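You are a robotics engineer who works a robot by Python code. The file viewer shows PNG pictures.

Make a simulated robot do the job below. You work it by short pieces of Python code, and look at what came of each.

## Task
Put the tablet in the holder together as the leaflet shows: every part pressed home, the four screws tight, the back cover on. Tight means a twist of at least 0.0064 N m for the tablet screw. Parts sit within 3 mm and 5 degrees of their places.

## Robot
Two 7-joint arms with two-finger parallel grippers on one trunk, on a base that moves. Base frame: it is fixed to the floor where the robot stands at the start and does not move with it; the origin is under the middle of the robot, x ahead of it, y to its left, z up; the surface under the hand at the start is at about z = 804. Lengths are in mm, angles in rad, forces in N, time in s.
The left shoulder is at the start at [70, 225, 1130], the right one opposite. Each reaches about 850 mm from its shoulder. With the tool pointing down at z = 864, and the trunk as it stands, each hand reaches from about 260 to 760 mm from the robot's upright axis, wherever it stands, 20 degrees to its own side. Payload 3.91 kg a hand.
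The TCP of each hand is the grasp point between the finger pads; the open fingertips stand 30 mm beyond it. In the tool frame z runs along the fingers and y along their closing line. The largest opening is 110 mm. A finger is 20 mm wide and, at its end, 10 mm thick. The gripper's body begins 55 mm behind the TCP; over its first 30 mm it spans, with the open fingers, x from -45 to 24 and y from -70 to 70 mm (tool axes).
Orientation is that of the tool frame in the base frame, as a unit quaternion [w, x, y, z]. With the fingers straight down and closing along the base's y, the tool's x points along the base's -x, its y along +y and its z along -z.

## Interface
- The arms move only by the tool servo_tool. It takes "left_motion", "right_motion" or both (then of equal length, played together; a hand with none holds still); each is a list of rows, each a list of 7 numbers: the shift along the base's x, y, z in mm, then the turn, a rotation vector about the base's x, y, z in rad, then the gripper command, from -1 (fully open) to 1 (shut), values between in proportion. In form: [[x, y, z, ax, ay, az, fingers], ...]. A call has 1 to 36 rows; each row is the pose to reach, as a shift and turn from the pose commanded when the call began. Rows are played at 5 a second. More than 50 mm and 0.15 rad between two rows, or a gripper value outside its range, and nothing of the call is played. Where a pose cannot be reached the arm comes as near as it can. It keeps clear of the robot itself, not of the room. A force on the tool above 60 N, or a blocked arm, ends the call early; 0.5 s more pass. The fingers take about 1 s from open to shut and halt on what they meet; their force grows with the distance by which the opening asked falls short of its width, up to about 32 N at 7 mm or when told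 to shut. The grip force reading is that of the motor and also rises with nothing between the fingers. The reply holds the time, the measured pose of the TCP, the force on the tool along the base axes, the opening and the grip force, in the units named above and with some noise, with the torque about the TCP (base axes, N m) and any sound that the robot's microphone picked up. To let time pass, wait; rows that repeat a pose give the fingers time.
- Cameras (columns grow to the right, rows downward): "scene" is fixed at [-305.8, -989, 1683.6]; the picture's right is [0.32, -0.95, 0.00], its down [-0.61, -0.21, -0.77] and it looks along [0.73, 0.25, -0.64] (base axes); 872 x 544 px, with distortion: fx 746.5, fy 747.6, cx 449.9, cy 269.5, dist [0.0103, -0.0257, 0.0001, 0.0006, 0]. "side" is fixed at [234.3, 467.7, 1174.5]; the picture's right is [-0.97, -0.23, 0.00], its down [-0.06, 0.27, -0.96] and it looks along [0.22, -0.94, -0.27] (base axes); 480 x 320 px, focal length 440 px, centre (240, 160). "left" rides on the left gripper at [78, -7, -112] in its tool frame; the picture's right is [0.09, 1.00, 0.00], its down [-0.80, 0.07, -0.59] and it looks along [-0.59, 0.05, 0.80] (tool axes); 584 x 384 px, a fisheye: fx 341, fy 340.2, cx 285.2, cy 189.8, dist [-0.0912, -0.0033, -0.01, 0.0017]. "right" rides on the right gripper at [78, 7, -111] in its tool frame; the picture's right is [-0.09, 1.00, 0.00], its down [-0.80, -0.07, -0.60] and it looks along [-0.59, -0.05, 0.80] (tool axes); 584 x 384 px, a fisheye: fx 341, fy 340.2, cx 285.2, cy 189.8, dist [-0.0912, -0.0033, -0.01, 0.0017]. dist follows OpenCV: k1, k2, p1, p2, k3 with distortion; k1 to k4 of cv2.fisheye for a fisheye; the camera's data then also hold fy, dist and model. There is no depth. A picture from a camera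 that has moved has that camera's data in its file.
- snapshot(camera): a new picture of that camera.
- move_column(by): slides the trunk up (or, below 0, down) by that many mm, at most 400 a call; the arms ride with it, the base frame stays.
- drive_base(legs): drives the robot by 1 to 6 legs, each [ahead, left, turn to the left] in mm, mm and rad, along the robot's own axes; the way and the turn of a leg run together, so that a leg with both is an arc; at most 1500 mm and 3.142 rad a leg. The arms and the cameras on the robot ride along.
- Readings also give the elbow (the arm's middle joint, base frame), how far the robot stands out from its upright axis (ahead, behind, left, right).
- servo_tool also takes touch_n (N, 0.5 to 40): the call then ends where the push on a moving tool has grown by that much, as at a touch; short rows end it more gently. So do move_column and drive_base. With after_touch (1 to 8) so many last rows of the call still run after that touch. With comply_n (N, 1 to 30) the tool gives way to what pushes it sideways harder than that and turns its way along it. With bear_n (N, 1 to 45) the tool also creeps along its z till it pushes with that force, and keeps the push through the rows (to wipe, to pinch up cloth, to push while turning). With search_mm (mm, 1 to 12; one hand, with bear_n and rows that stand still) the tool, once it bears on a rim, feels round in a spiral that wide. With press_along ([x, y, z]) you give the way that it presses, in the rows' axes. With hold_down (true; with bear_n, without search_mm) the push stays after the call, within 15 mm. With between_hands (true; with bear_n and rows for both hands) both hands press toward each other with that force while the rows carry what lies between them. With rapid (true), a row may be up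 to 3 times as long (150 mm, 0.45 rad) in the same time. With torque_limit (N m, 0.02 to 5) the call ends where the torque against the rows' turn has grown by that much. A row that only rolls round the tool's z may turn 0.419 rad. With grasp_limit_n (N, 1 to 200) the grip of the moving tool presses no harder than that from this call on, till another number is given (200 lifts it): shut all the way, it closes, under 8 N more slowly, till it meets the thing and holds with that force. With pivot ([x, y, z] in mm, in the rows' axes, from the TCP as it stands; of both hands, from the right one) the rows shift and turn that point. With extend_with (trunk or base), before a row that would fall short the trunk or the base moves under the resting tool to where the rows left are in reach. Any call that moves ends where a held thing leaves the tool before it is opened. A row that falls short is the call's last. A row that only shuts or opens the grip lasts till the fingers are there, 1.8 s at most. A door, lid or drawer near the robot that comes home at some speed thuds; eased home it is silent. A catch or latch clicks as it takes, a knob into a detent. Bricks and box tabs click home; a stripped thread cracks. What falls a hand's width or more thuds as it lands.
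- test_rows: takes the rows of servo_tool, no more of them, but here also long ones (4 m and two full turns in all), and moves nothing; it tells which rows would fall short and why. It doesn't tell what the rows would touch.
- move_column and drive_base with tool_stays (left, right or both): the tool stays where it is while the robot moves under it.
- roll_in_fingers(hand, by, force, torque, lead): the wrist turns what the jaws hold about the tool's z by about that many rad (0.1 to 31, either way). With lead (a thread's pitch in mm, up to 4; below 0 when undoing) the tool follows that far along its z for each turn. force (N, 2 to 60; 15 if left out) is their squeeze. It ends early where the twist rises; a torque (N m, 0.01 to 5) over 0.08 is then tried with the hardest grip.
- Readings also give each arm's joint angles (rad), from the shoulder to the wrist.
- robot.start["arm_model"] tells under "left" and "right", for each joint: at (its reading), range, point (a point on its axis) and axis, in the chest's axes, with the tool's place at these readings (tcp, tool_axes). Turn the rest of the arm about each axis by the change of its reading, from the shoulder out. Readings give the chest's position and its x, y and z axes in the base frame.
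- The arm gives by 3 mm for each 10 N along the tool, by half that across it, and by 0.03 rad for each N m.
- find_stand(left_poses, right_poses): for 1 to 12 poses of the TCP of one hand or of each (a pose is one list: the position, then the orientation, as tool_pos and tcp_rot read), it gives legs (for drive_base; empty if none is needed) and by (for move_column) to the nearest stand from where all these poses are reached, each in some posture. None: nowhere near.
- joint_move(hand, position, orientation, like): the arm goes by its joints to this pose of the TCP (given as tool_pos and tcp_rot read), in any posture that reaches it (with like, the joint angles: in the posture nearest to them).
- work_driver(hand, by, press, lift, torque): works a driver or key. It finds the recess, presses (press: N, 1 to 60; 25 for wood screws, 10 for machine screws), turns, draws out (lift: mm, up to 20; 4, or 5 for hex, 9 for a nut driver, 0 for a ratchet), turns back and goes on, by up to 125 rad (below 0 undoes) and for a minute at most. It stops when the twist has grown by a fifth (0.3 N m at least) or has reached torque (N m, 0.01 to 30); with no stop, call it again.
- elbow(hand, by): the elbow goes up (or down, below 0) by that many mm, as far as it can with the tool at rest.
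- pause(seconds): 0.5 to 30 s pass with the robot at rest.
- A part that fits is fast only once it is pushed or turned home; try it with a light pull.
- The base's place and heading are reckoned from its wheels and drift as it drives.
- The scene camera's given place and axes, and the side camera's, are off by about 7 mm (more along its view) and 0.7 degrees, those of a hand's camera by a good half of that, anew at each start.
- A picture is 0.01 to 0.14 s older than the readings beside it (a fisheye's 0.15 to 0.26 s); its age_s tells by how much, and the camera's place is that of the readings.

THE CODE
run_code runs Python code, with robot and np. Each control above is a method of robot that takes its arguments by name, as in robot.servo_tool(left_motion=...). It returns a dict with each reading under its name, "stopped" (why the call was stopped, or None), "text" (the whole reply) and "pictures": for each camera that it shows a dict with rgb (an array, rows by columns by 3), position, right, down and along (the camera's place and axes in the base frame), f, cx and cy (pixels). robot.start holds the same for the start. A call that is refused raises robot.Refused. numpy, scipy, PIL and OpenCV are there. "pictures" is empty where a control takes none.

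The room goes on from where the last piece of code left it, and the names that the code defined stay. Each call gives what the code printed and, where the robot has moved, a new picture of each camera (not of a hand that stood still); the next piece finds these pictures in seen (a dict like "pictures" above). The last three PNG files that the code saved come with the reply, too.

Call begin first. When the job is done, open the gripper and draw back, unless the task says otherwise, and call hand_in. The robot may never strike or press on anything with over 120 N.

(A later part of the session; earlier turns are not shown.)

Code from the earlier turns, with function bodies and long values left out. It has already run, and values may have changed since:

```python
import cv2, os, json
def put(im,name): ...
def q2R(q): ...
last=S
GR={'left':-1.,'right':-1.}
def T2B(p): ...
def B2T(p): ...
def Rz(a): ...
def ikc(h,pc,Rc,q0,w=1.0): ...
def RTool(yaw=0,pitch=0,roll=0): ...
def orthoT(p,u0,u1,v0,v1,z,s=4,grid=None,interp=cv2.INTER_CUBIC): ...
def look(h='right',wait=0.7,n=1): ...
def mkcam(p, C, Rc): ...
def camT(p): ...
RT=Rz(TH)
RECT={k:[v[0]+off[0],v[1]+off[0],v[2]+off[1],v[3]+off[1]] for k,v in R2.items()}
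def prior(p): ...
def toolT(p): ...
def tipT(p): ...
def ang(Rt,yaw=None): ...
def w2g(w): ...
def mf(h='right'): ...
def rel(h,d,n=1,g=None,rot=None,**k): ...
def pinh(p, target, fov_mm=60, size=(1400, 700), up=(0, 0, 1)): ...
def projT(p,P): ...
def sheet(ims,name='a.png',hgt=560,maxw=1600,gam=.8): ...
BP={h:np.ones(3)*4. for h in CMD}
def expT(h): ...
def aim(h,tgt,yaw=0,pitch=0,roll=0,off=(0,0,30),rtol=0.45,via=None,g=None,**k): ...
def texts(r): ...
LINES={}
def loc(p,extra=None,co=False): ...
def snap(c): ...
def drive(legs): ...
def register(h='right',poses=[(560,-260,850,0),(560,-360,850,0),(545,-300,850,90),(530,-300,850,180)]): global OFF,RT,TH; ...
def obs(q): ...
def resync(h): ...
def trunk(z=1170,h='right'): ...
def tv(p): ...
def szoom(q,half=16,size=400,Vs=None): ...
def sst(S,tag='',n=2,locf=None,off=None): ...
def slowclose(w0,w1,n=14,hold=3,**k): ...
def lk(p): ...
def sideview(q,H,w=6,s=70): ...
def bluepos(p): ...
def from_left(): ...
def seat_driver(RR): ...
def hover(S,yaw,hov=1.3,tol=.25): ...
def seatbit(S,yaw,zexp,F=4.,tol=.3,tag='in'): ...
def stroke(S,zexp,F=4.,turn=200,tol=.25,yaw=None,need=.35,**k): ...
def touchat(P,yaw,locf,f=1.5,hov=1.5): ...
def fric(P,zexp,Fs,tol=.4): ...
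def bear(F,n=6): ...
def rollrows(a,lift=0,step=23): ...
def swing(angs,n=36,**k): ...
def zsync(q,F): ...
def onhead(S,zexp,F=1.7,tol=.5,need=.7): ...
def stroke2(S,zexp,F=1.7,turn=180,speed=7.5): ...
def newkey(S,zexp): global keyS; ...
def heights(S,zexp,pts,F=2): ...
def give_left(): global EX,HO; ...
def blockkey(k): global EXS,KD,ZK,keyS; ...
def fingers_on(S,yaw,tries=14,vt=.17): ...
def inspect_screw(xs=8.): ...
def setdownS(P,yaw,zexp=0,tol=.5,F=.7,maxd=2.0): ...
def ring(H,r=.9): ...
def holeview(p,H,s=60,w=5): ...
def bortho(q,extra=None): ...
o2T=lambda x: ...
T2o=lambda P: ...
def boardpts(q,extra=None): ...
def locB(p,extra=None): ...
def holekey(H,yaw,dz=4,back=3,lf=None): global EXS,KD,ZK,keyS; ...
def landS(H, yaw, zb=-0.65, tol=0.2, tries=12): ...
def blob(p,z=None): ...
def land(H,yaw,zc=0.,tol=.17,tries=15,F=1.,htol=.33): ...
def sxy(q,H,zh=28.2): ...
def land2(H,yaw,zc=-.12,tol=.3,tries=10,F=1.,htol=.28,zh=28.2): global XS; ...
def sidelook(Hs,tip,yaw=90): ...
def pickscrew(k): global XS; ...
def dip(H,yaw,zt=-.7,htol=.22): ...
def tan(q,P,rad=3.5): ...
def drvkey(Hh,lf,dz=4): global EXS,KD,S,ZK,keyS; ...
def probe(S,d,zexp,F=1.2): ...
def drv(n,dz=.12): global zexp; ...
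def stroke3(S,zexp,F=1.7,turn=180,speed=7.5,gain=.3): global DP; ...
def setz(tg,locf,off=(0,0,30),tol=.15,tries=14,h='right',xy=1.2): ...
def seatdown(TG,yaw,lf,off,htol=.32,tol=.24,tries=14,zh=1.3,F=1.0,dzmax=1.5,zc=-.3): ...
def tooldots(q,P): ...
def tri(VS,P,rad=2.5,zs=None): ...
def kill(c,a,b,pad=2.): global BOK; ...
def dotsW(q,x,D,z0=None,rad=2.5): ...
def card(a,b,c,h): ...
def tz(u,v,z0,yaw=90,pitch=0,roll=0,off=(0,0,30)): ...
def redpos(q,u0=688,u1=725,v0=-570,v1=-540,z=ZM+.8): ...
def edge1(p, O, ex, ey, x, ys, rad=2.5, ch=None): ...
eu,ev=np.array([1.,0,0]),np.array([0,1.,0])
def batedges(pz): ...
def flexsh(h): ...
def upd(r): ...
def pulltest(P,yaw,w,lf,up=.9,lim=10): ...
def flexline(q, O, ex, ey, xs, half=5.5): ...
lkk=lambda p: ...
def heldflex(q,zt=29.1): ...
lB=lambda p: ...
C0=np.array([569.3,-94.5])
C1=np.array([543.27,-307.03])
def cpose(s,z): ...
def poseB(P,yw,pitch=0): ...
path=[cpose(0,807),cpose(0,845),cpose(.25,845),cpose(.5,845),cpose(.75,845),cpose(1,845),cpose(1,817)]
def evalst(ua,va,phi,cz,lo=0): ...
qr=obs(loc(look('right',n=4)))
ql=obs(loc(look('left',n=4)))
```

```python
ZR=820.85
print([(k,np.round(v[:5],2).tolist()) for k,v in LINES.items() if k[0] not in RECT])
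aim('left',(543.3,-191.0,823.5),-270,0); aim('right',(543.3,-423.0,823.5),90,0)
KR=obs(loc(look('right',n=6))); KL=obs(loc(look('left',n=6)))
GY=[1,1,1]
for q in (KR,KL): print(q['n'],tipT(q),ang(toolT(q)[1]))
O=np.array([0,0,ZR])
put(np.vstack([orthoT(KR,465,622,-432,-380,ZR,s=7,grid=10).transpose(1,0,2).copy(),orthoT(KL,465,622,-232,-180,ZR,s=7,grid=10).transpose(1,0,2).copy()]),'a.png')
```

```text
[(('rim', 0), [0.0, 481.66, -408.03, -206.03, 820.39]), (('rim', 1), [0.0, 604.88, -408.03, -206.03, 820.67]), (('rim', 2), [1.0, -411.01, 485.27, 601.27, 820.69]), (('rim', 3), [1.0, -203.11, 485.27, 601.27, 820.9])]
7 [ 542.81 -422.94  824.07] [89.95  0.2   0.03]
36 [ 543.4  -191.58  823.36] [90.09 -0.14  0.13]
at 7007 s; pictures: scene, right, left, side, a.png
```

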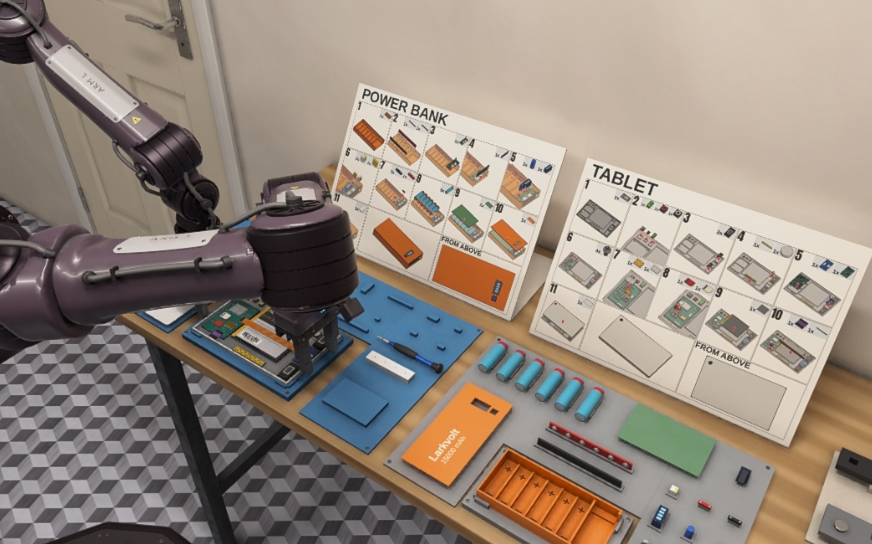

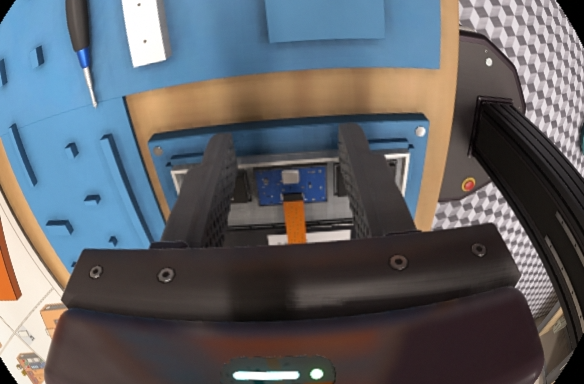

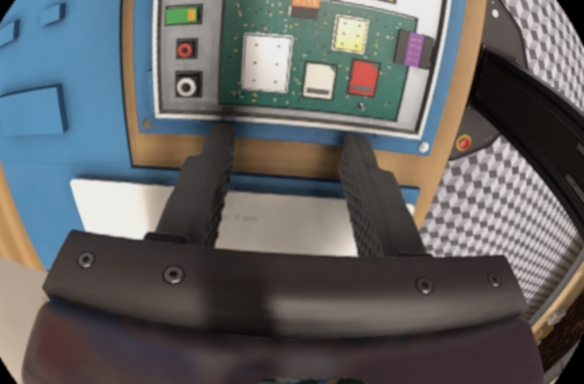

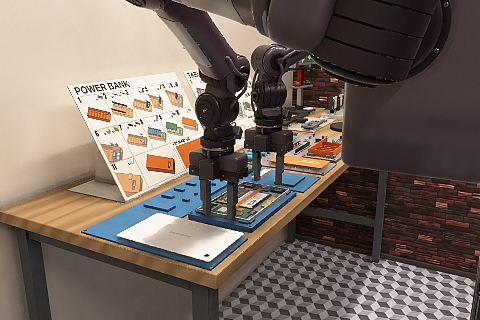

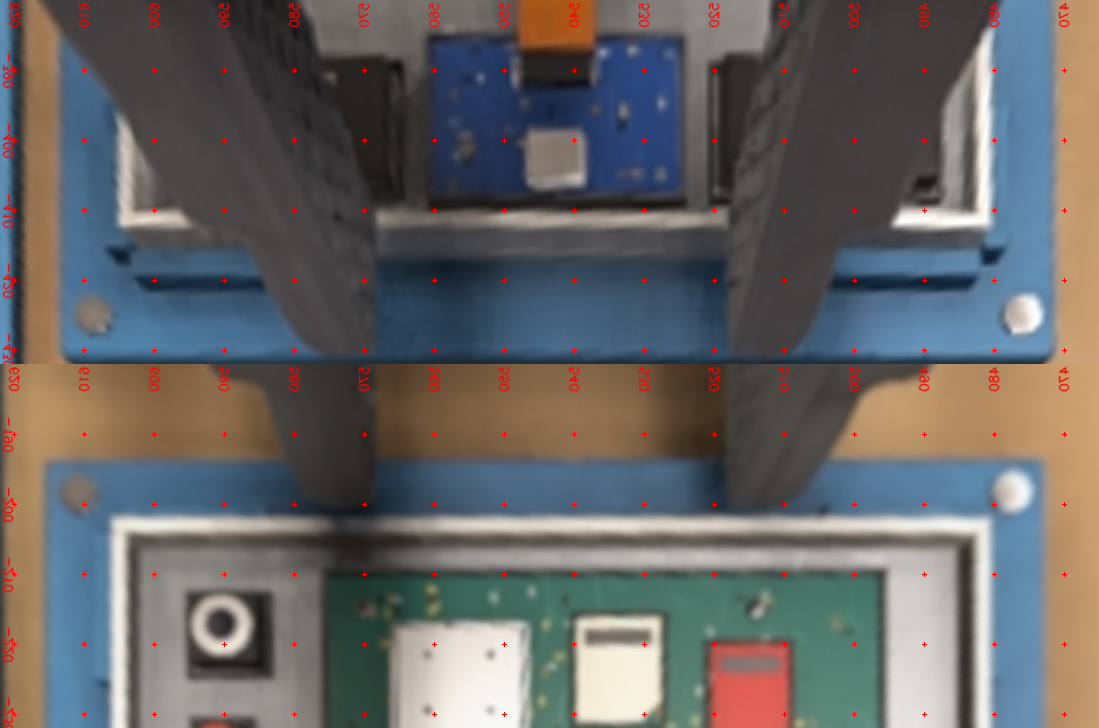

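```python
def ridge(p,O,ex,ey,x,y,rad=2.2):
    xs=x+np.arange(-rad,rad+.01,.1); P=O+xs[:,None,None]*ex+(y+np.linspace(-2,2,9))[None,:,None]*ey
    uv=projT(p,P).astype(np.float32); g=cv2.remap(p['rgb'].astype(np.float32).mean(2),uv[...,0],uv[...,1],cv2.INTER_CUBIC).mean(1)
    w=np.clip(g-(g.max()+max(g[0],g[-1]))/2,0,None); return float(w@xs/w.sum())-x
O=np.array([0,0,820.7])
for q,vv,ve in ((KR,-405,-411.01),(KL,-212,-203.11)):
    print([round(ridge(q,O,eu,ev,u_,vv),2) for u_ in (481.66,604.88)],[round(ridge(q,O,ev,eu,ve,u_),2) for u_ in (486,530,556,601)])
du=np.mean([ridge(KR,O,eu,ev,u_,-405) for u_ in (481.66,604.88)]); dv=np.mean([ridge(KR,O,ev,eu,-411.01,u_) for u_ in (486,530,556,601)])
C,Rc=camT(KR); KR2=mkcam(KR,C-[du,dv,0],Rc); print(du,dv,tipT(KR2))
def both(d,a=0,n=10,mid=None,test=False,hold=0,**kw):
    d=np.array(d,float); pr=np.array(last['right_tool_pos']); pl=np.array(last['left_tool_pos']); piv=(pl-pr)/2 if mid is None else mid
    rows={h:[[float(x) for x in np.r_[T2B(d)*s,0,0,np.radians(a)*s,GR[h]]] for s in list(np.arange(1,n+1)/n)+[1]*hold] for h in ('left','right')}
    if test:
        ex={}
        for h,w in (('right',-piv),('left',pl-pr-piv)):
            ex[h+'_motion']=[[float(x) for x in np.r_[np.array(r_[:3])+Rz(r_[5])@w-w,r_[3:]]] for r_ in rows[h]]
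        return robot.test_rows(**ex)['text']
    r=upd(robot.servo_tool(left_motion=rows['left'],right_motion=rows['right'],pivot=[float(x) for x in piv],**kw))
    if r['stopped'] or texts(r): print('  both:',r['stopped'],texts(r))
    return r
def tips(): return [B2T(np.array(last[h+'_tool_pos'])+q2R(last[h+'_tcp_rot'])[:,2]*30) for h in ('left','right')]
both((0,0,25),n=5); upd(robot.pause(seconds=.6)); print(tips())
dd=np.r_[C0-C1,0]; t=both(dd,90,n=30,test=True); print(t[:400])
if 'fall short' not in t:
    both(dd/2,45,n=20); upd(robot.pause(seconds=.6)); print(tips(),np.linalg.norm(np.subtract(*tips())))
    smid={k:snap(k)['rgb'] for k in ('scene','side')}
    both(dd/2,45,n=20); upd(robot.pause(seconds=.6)); print(tips(),np.linalg.norm(np.subtract(*tips())),last['left_joint angles'],last['right_joint angles'])
    sheet([smid['scene'],smid['side']],hgt=500,gam=1,maxw=1700)
```

```text
[-0.32, -0.82] [-0.37, -0.23, -0.26, -0.17]
[-0.29, 0.23] [0.19, 0.14, 0.17, 0.17]
-0.5714925077798512 -0.2580004451005493 [ 543.38 -422.69  824.07]
[array([ 542.07, -192.53,  849.03]), array([ 543.72, -420.93,  848.33])]
every row is in reach
[array([ 474.16, -120.39,  849.83]), array([ 636.05, -281.05,  848.23])] 228.0858173664292
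[array([451.89, -95.55, 849.03]), array([680.58, -92.67, 848.03])] 228.70822446324118 [1.834, 0.346, -1.963, 2.182, -1.187, 0.033, 0.229] [1.822, -0.187, -2.225, 1.049, -1.054, 0.545, -0.278]
at 7021 s; pictures: scene, right, left, side, a.png
```

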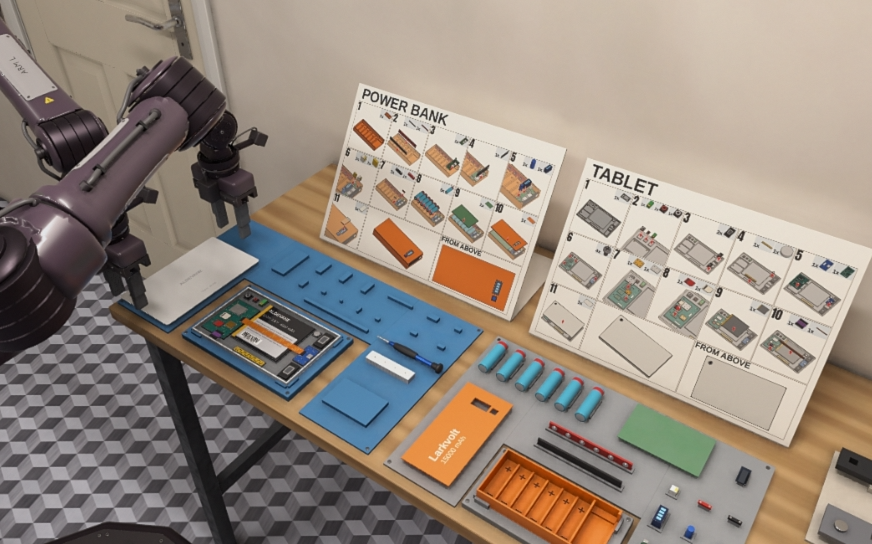

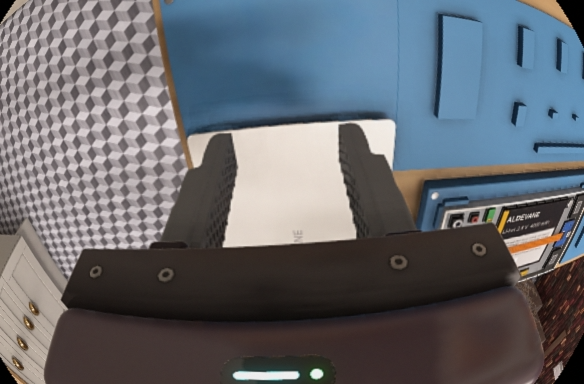

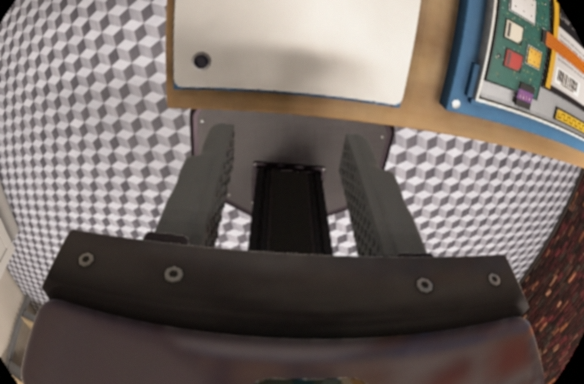

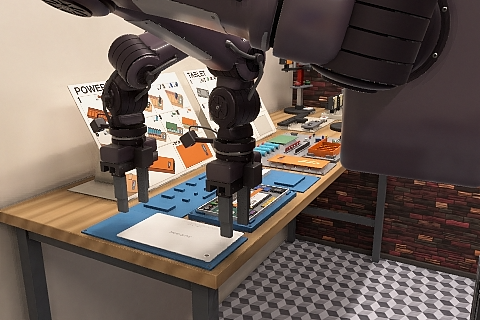

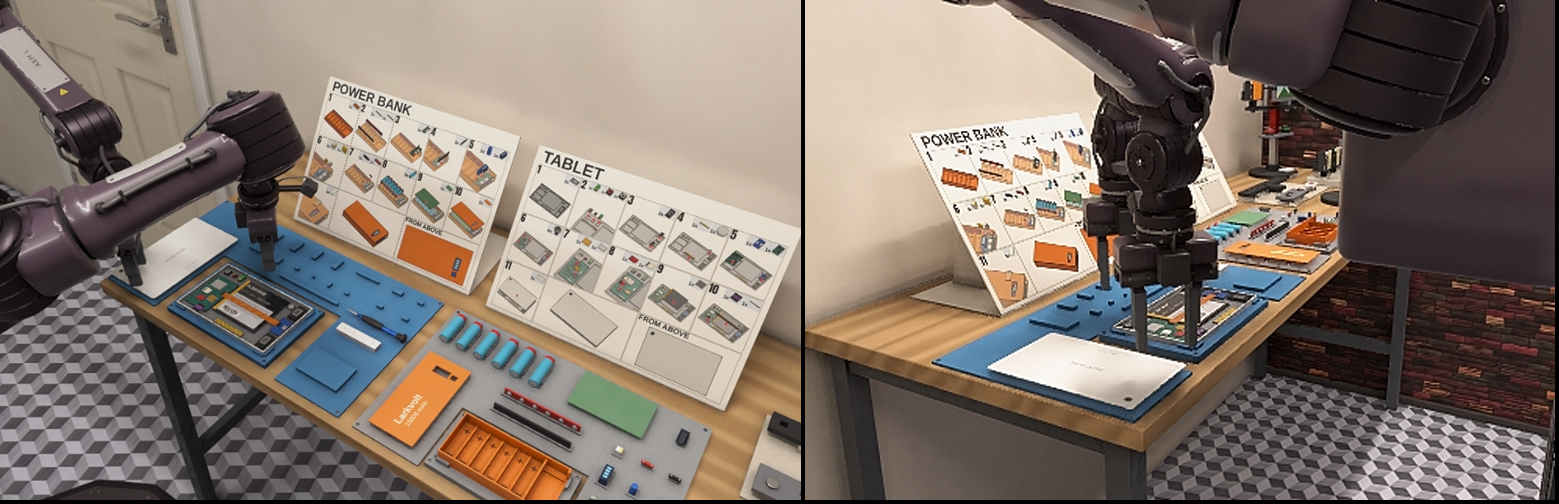

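```python
for h in ('left','right'): resync(h); BP[h]=np.ones(3)*2
ZC=811.7
aim('left',(449,-94.5,822),-180); aim('right',(690,-94.5,822),180)
obs(prior(look('left'))); obs(prior(look('right')))
aim('left',(449,-94.5,815),-180); aim('right',(690,-94.5,815),180)
pl=obs(prior(look('left',n=4))); pr=obs(prior(look('right',n=4)))
O=np.r_[C0,ZC]; WH=[1,.5,0]
print('L',tipT(pl),'end',edge1(pl,O,eu,ev,-105,[-50,-15,0,15,50],rad=3,ch=WH),'sides',edge1(pl,O,ev,eu,62.5,[-92,-70,-50],rad=3,ch=WH),edge1(pl,O,ev,eu,-62.5,[-92,-70,-50],rad=3,ch=WH))
print('R',tipT(pr),'end',edge1(pr,O,eu,ev,105,[-52,-15,0,15,52],rad=3,ch=WH),'sides',edge1(pr,O,ev,eu,62.5,[96,90],rad=3,ch=WH),edge1(pr,O,ev,eu,-62.5,[96,90],rad=3,ch=WH))
put(np.vstack([orthoT(pr,645,705,-170,-20,ZC,s=7,grid=10),orthoT(pl,440,500,-170,-20,ZC,s=7,grid=10)]),'a.png')
```

```text
L [448.51 -95.88 814.89] end [-103.6  -103.69 -103.61 -103.61 -103.54] sides [62.34 62.23 65.01] [-63.83 -63.87 -63.93]
R [688.72 -94.58 816.2 ] end [104.21 104.17 104.49 104.29 107.44] sides [60.71 62.41] [-63.6  -63.55]
at 7028 s; pictures: scene, right, left, side, a.png
```

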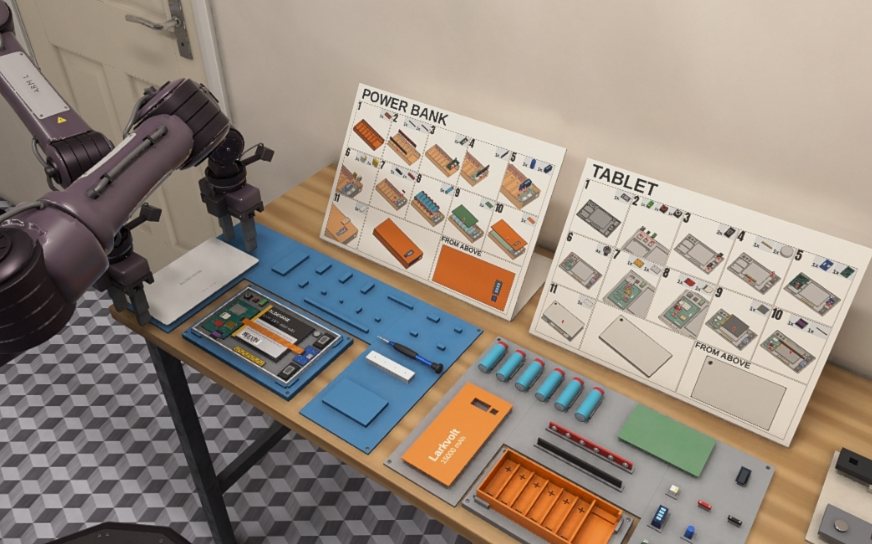

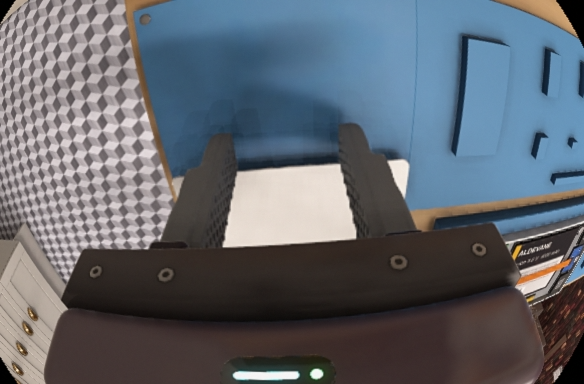

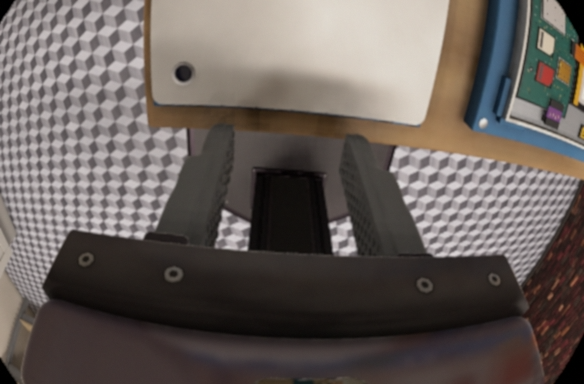

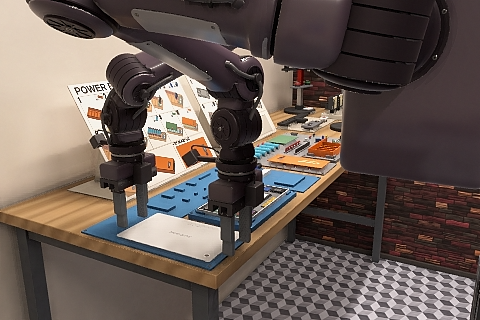

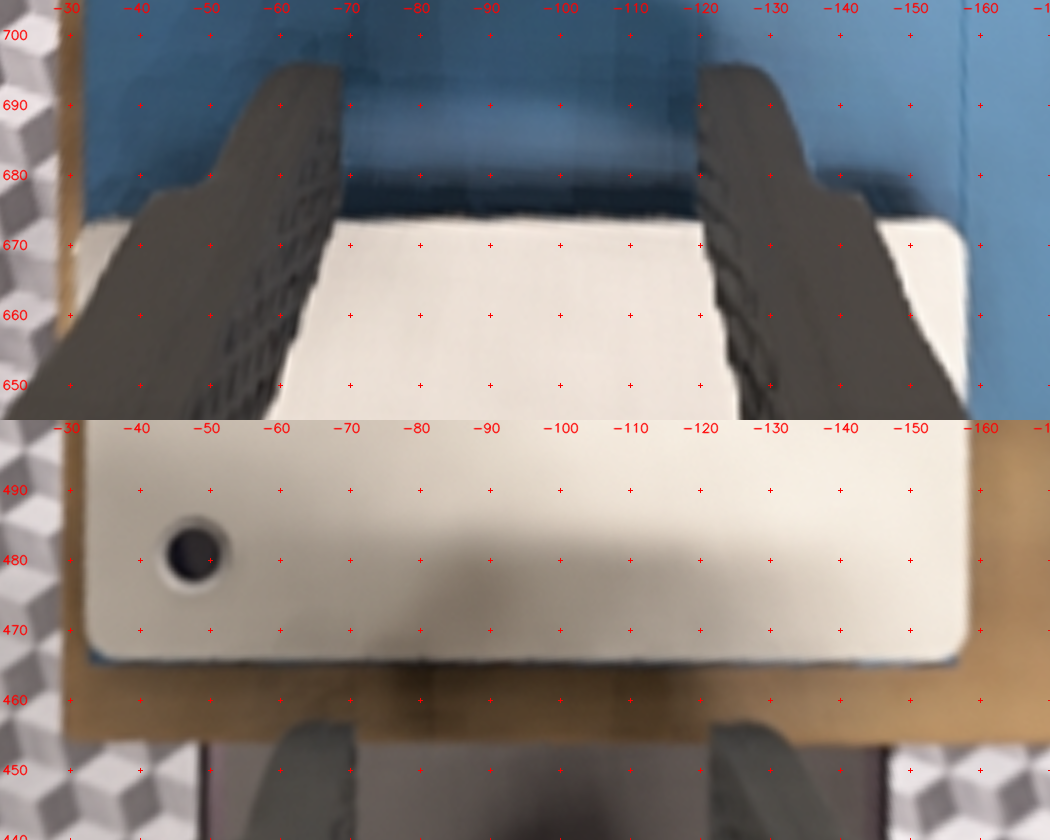

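```python
aim('left',(451.5,-95.3,807.5),-180,step=3,touch_n=3); aim('right',(687.8,-95.1,807.5),180,step=3,touch_n=3)
def relmeas(tag=''):
    pl=prior(look('left',n=3)); pr=prior(look('right',n=3)); out={}
    for q,sg in ((pl,1),(pr,-1)):
        t,R=toolT(q); Oq=t+R@[0,0,ZT_[q['hand']]]
        e=edge1(q,Oq,R[:,0],R[:,1],sg*(10.4+GAP),[-15,0,15] if sg<0 else [-50,-15,0,15,50],rad=4,ch=WH)
        s=[edge1(q,Oq,R[:,1],R[:,0],k*62.5,[sg*20.] if sg<0 else [25,50],rad=3,ch=WH) for k in (-1,1)]
        print(tag,q['hand'],tipT(q),ang(toolT(q)[1]),'end',e,'sides',s[0],s[1],'F',mf(q['hand'])); out[q['hand']]=(q,e,s)
    return out
ZT_={'left':30-(ZC-807.5),'right':30-(ZC-807.5)}; GAP=3.; o=relmeas('beside')
for h in ('left','right'): obs(o[h][0])
sheet([pinh(snap('side'),np.array([569,-94.5,812.]),330,(1200,400))],gam=1,hgt=400)
```

```text
beside left [449.94 -95.52 806.75] [179.75  -0.09  -0.02] end [14.6  14.7  14.76 14.72 14.95] sides [-64.62 -64.69] [62.95 62.89] F [ 0.25 -0.17  0.27]
beside right [687.98 -96.01 808.85] [179.83   0.12  -0.06] end [-13.86 -13.69 -13.72] sides [-64.13] [62.43] F [0.1  0.04 0.16]
at 7032 s; pictures: scene, right, left, side, a.png
```

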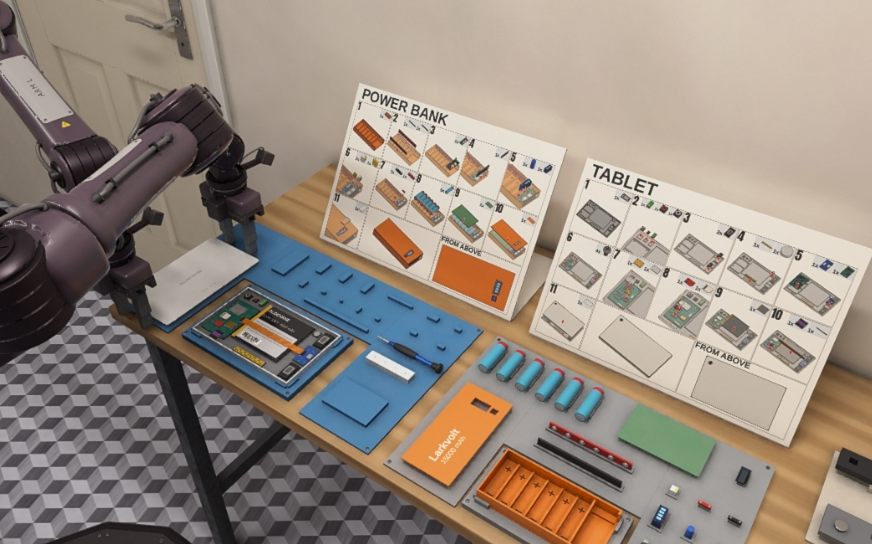

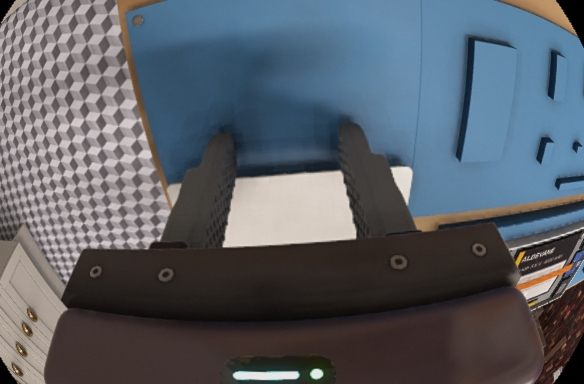

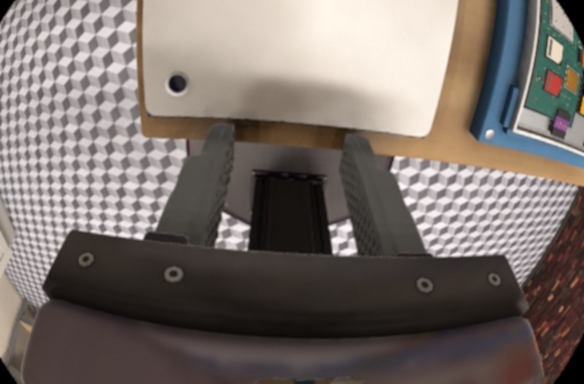

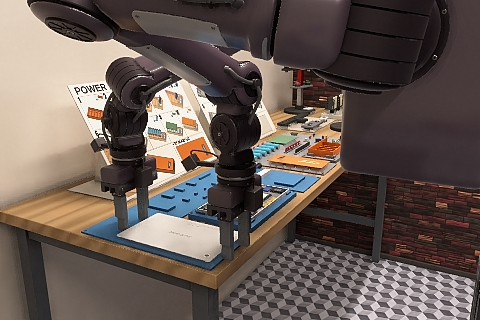

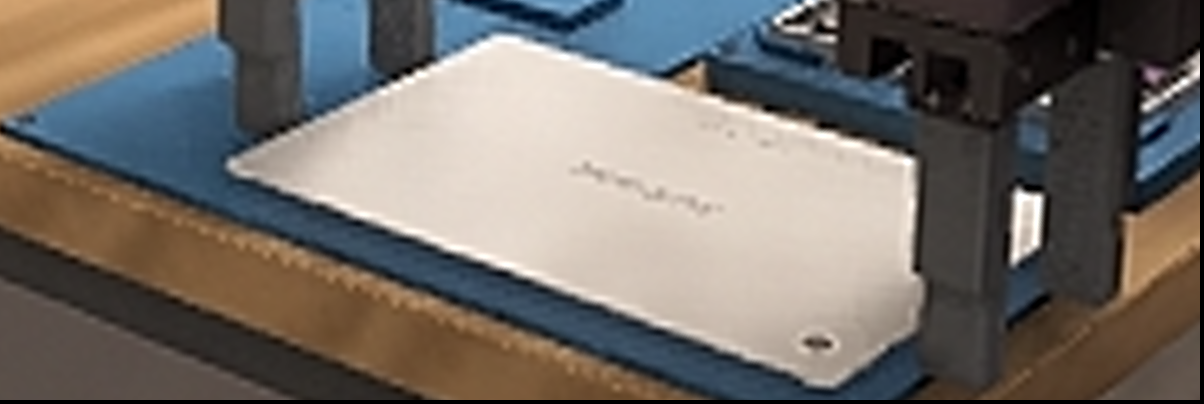

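```python
print(tips())
```

```text
[array([450.32, -95.45, 808.13]), array([687.8 , -97.  , 809.03])]
at 7032 s; pictures: none, as the robot has not moved
```

```python
print(ZT_,GAP,GR)
o=relmeas('a')
print(tips(), expT('left'),expT('right'))
sheet([o['left'][0]['rgb'],o['right'][0]['rgb']],'/tmp/a.png') if False else None
```

```text
{'left': 25.799999999999955, 'right': 25.799999999999955} 3.0 {'left': 0.12727272727272732, 'right': 0.12727272727272732}
a left [449.93 -95.53 806.75] [179.76  -0.09  -0.02] end [14.6  14.66 14.71 14.7  14.9 ] sides [-64.61 -64.67] [62.98 62.91] F [-0.18  0.3  -0.37]
a right [687.99 -96.06 808.86] [179.82   0.12  -0.06] end [-13.86 -13.71 -13.75] sides [-64.12] [62.45] F [-0.15  0.16 -0.21]
[array([450.32, -95.45, 808.13]), array([687.8 , -97.  , 809.03])] [451.04 -95.37 837.26] [687.8  -95.33 837.94]
at 7033 s; pictures: scene, side
```

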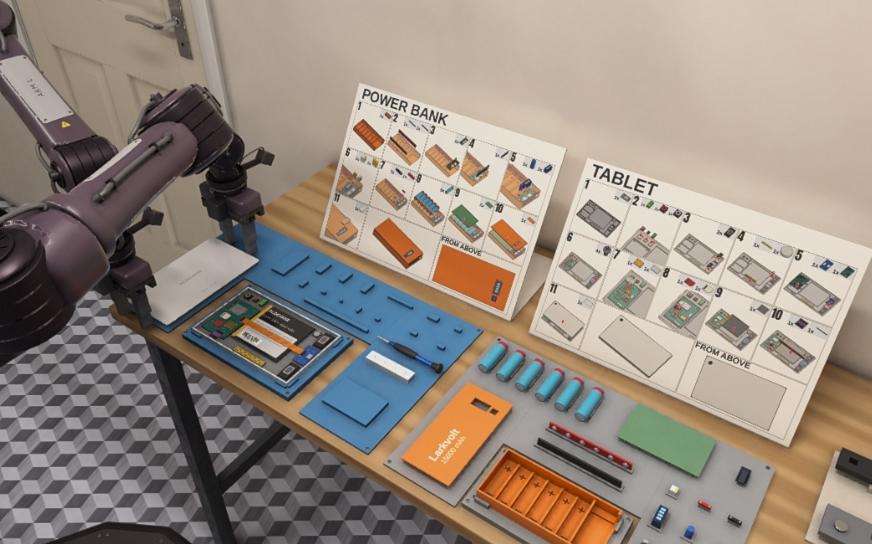

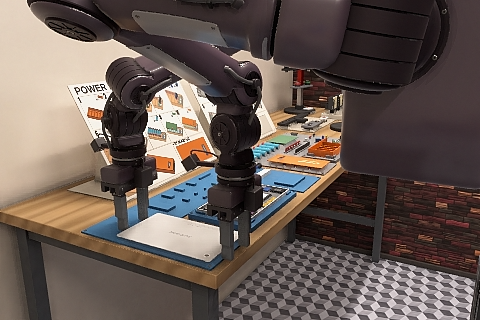

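```python
rel('right',(-2.3,0,-1.5),n=2,touch_n=2); rel('left',(3.2,0,0),n=2,touch_n=2)
GAP=1.0
o=relmeas('b'); print(tips())
sheet([o['left'][0]['rgb'],o['right'][0]['rgb']],'a.png',hgt=520)
```

```text
b left [453.51 -96.46 808.72] [179.73  -0.03  -0.08] end [12.8  12.77 12.86 12.87 13.04] sides [-63.54 -63.55] [62.19 62.14] F [-0.14  0.09  0.19]
b right [685.58 -94.93 806.95] [179.82   0.08  -0.09] end [-13.96 -13.74 -13.78] sides [-64.54] [63.98] F [ 0.16 -0.1   0.23]
[array([452.47, -96.6 , 809.53]), array([685.22, -95.81, 806.23])]
at 7036 s; pictures: scene, side, a.png
```

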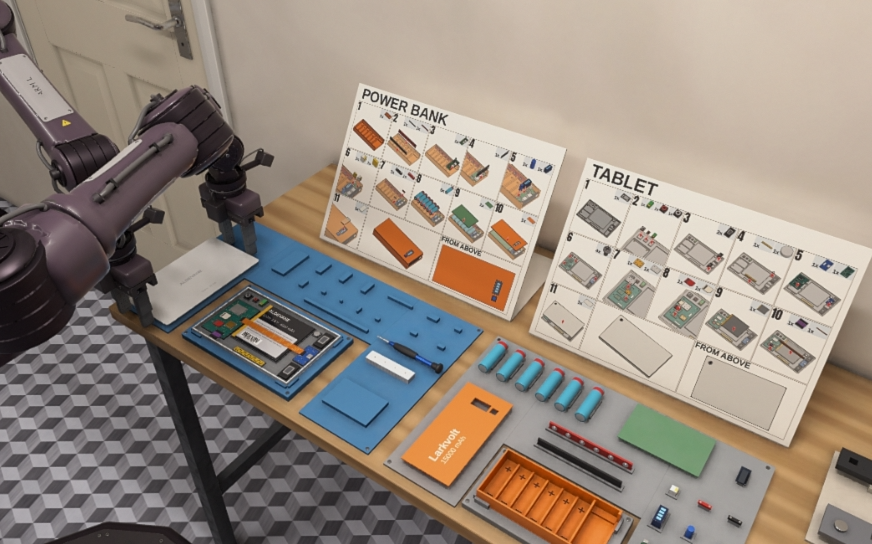

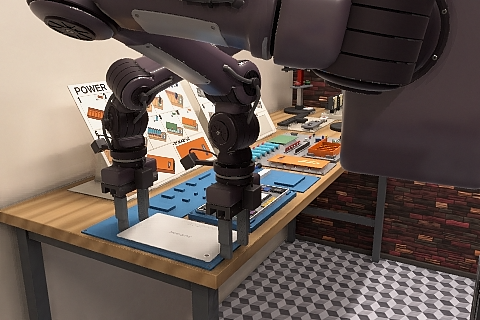

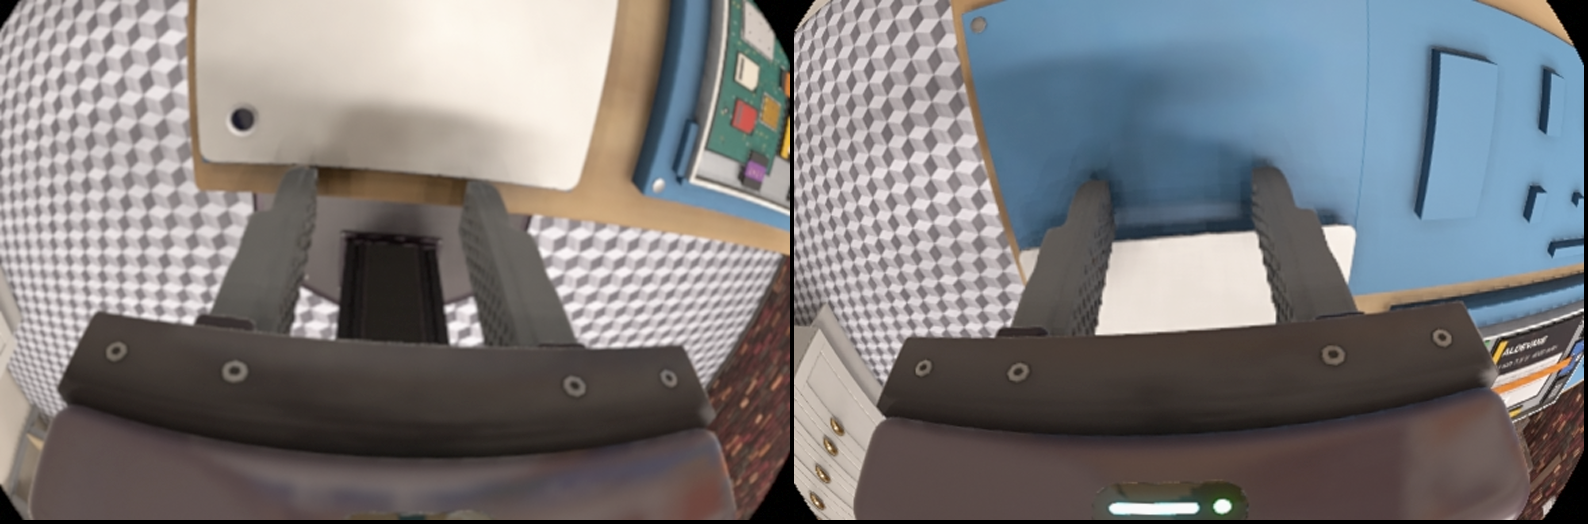

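```python
rel('left',(0.5,0,-1.8),n=2,touch_n=2)
o=relmeas('c'); print(tips())
```

```text
c left [452.85 -95.96 807.47] [179.74  -0.07  -0.04] end [11.36 11.34 11.44 11.41 11.64] sides [-65.01 -65.04] [62.21 62.16] F [0.12 0.13 0.03]
c right [685.6  -94.98 806.95] [179.82   0.08  -0.08] end [-13.96 -13.75 -13.79] sides [-64.54] [63.98] F [ 0.19 -0.41 -0.17]
[array([452.11, -95.19, 806.83]), array([685.22, -95.81, 806.23])]
at 7038 s; pictures: scene, side
```

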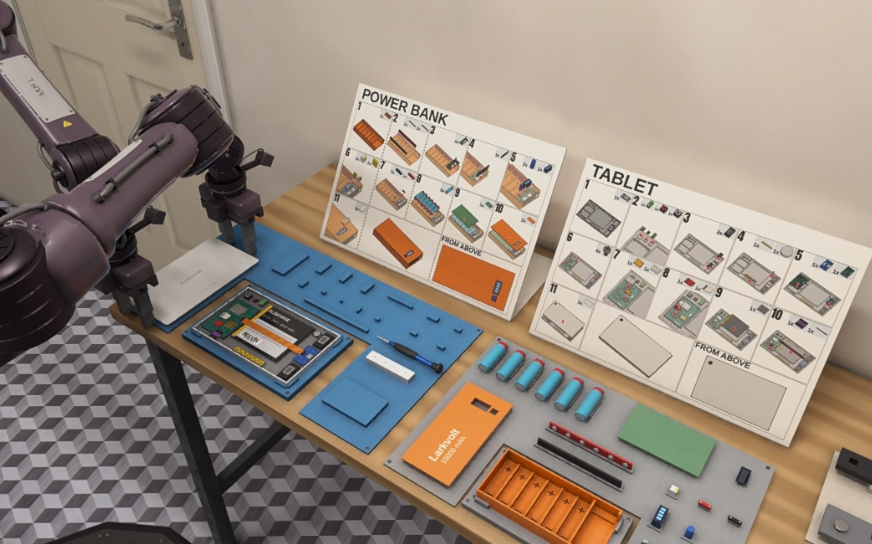

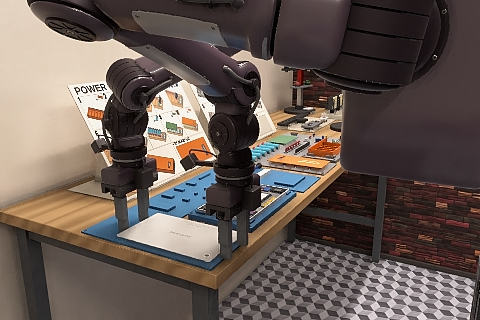

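```python
r=both((0,0,0),n=10,between_hands=True,bear_n=10)
print(r['text'])
GAP=0
o=relmeas('d'); print(tips())
sheet([o['left'][0]['rgb'],o['right'][0]['rgb']],'a.png',hgt=520)
```

```text
t: 7040.5
left_tool_pos: [410.3, -211.0, 836.1]
left_tcp_rot: [-0.001, 0.991, -0.131, -0.008]
left_contact_force: [-10.5, 2.0, 0.7]
left_mean force: [-8.46, 2.0, 0.6]
left_moment: [0.05, 0.22, 0.01]
left_grip_width: 47.7
left_grip_force: 0.3
left_joint angles: [1.754, 0.316, -2.039, 2.105, -1.127, -0.04, 0.168]
left_elbow: [508.5, 26.2, 1226.8]
right_tool_pos: [631.2, -268.5, 836.7]
right_tcp_rot: [0.003, 0.992, -0.13, 0.008]
right_contact_force: [11.0, -3.1, -0.1]
right_mean force: [8.55, -2.04, 0.0]
right_moment: [-0.06, -0.25, -0.06]
right_grip_width: 47.5
right_grip_force: 0.1
right_joint angles: [1.689, -0.176, -2.164, 0.972, -1.098, 0.412, -0.353]
right_elbow: [392.2, -414.9, 1204.0]
left joints allow a turn about the tool's z of: [3.491, -2.793]
right joints allow a turn about the tool's z of: [3.665, -2.967]
trunk travel left (down, up): [-679.0, 261.0]
robot x, y, heading: [85.2, -169.1, -0.268]
stands out: [656.0, 265.0, 372.0, 288.0]
chest position: [87.8, -171.0, 1182.1]
chest axes: [[0.9656, -0.2599, -0.0046], [0.2599, 0.9656, -0.0007], [0.0046, -0.0005, 1.0]]
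d left [454.69 -96.56 806.77] [179.55  -0.89  -0.01] end [8.64 8.7  8.85 8.76 8.88] sides [-65.02 -65.15] [62.68 62.94] F [-10.7   -0.42   0.98]
d right [684.73 -95.55 807.57] [179.68   1.05  -0.09] end [-12.84 -12.56 -12.49] sides [-63.95] [64.57] F [11.12  0.31  0.27]
[array([455.05, -96.05, 806.13]), array([684.29, -96.17, 806.73])]
at 7042 s; pictures: scene, side, a.png
```

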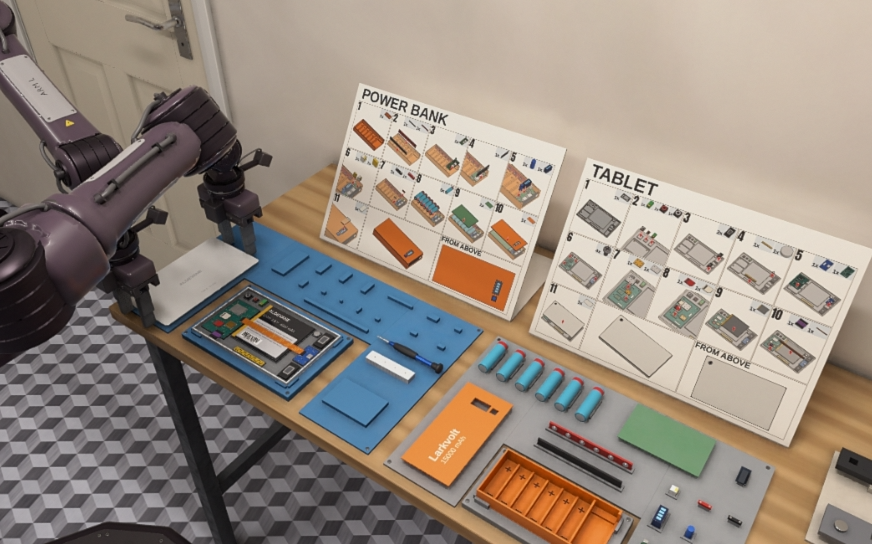

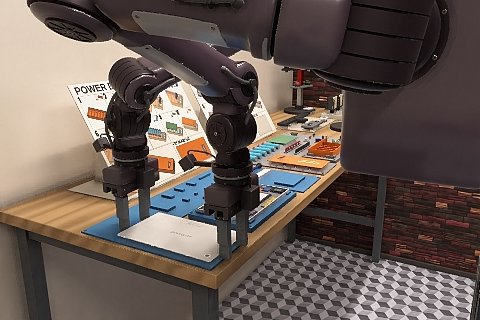

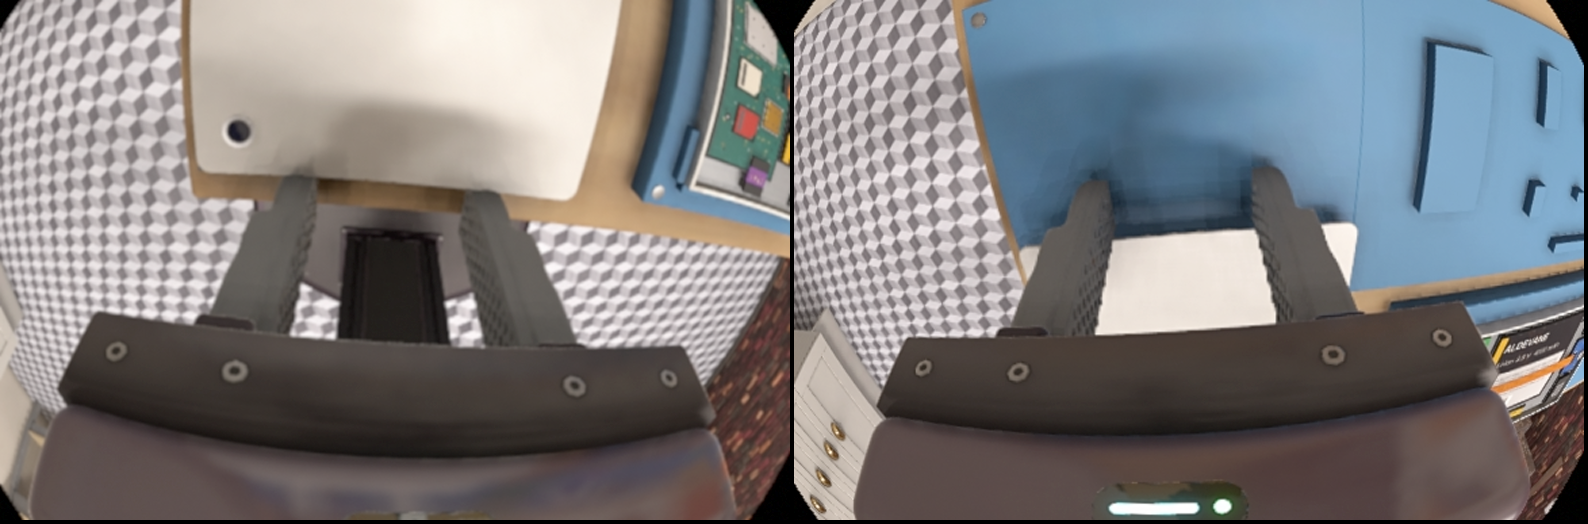

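```python
r=both((0,0,4),n=6,between_hands=True,bear_n=10)
o=relmeas('e'); print(tips())
sheet([o['left'][0]['rgb'],o['right'][0]['rgb']],'a.png',hgt=520)
```

```text
e left [455.12 -97.5  810.42] [179.52  -0.88  -0.  ] end [8.69 8.78 8.91 8.77 8.89] sides [-65.01 -65.15] [62.69 62.97] F [-9.85 -0.46  0.04]
e right [684.74 -95.77 811.77] [179.61   0.97  -0.13] end [-12.83 -12.54 -12.47] sides [-63.85] [64.57] F [ 9.78  0.31 -0.18]
[array([454.43, -96.22, 810.33]), array([685.03, -96.81, 811.23])]
at 7045 s; pictures: scene, right, left, side, a.png
```

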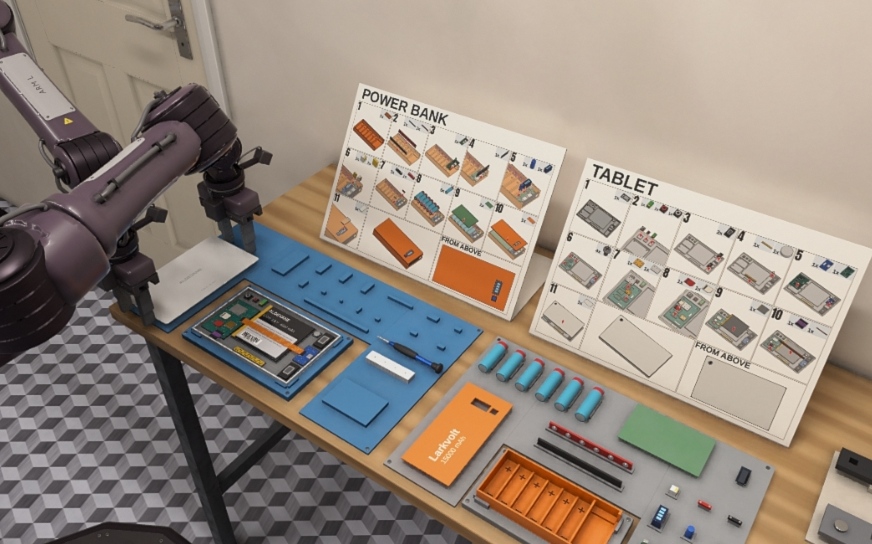

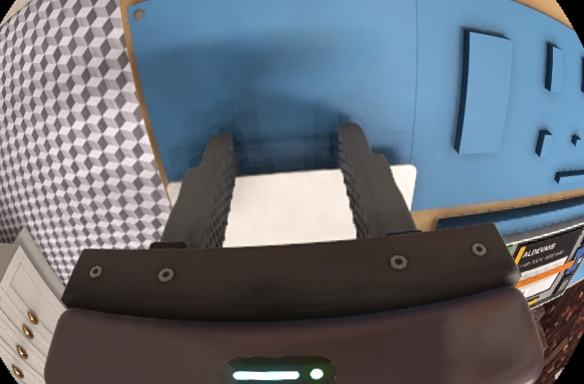

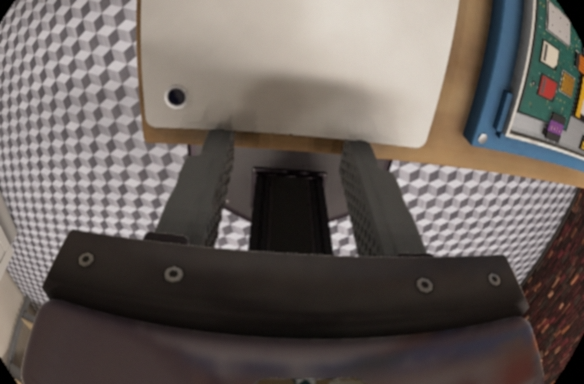

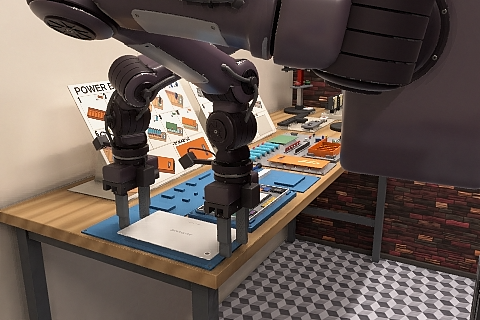

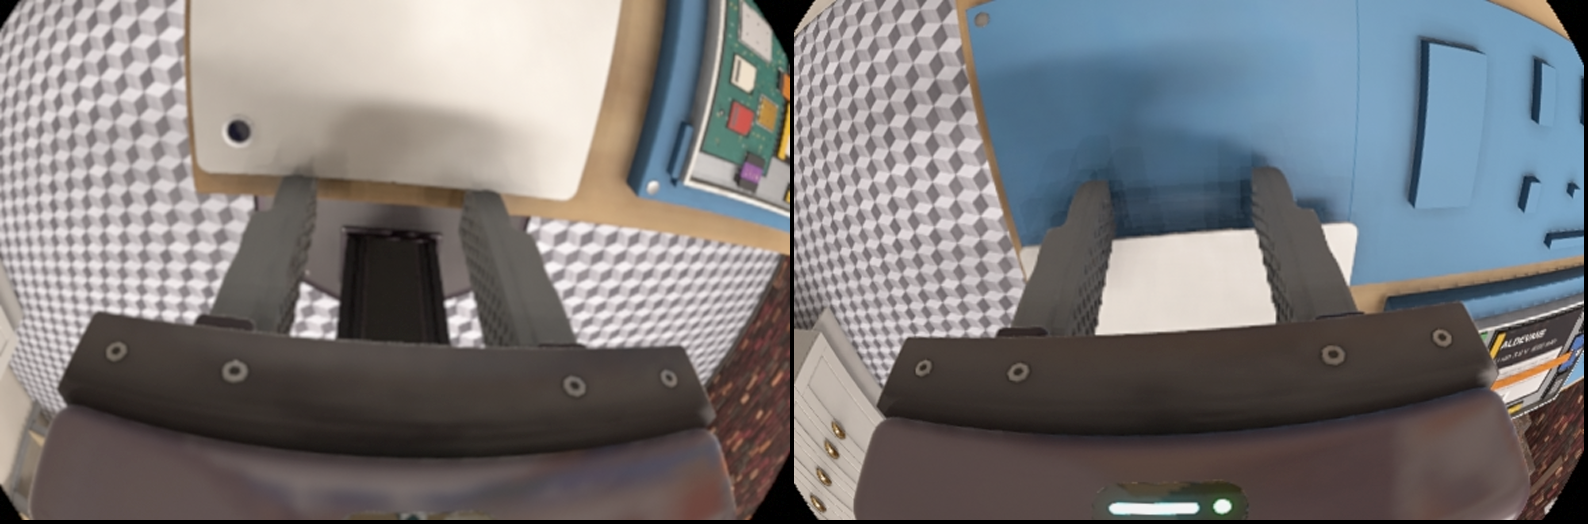

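```python
r=both((0,0,34),n=14,between_hands=True,bear_n=10)
o=relmeas('f'); print(tips())
s=snap('side'); s2=snap('scene')
sheet([s['rgb'][150:290,90:290],s2['rgb'][190:360,90:300]],'a.png',hgt=600,maxw=1700)
```

```text
f left [455.03 -96.98 844.88] [179.57  -0.9    0.06] end [8.86 9.02 8.93 8.86 7.08] sides [-64.95 -65.14] [62.67 63.09] F [-10.04  -0.01  -0.64]
f right [685.35 -95.07 845.42] [179.77   1.02  -0.11] end [-12.84 -12.4  -12.43] sides [-63.33] [64.6] F [10.14 -0.18 -0.1 ]
[array([456.06, -96.46, 844.63]), array([684.4 , -96.76, 845.33])]
at 7049 s; pictures: scene, right, left, side, a.png
```

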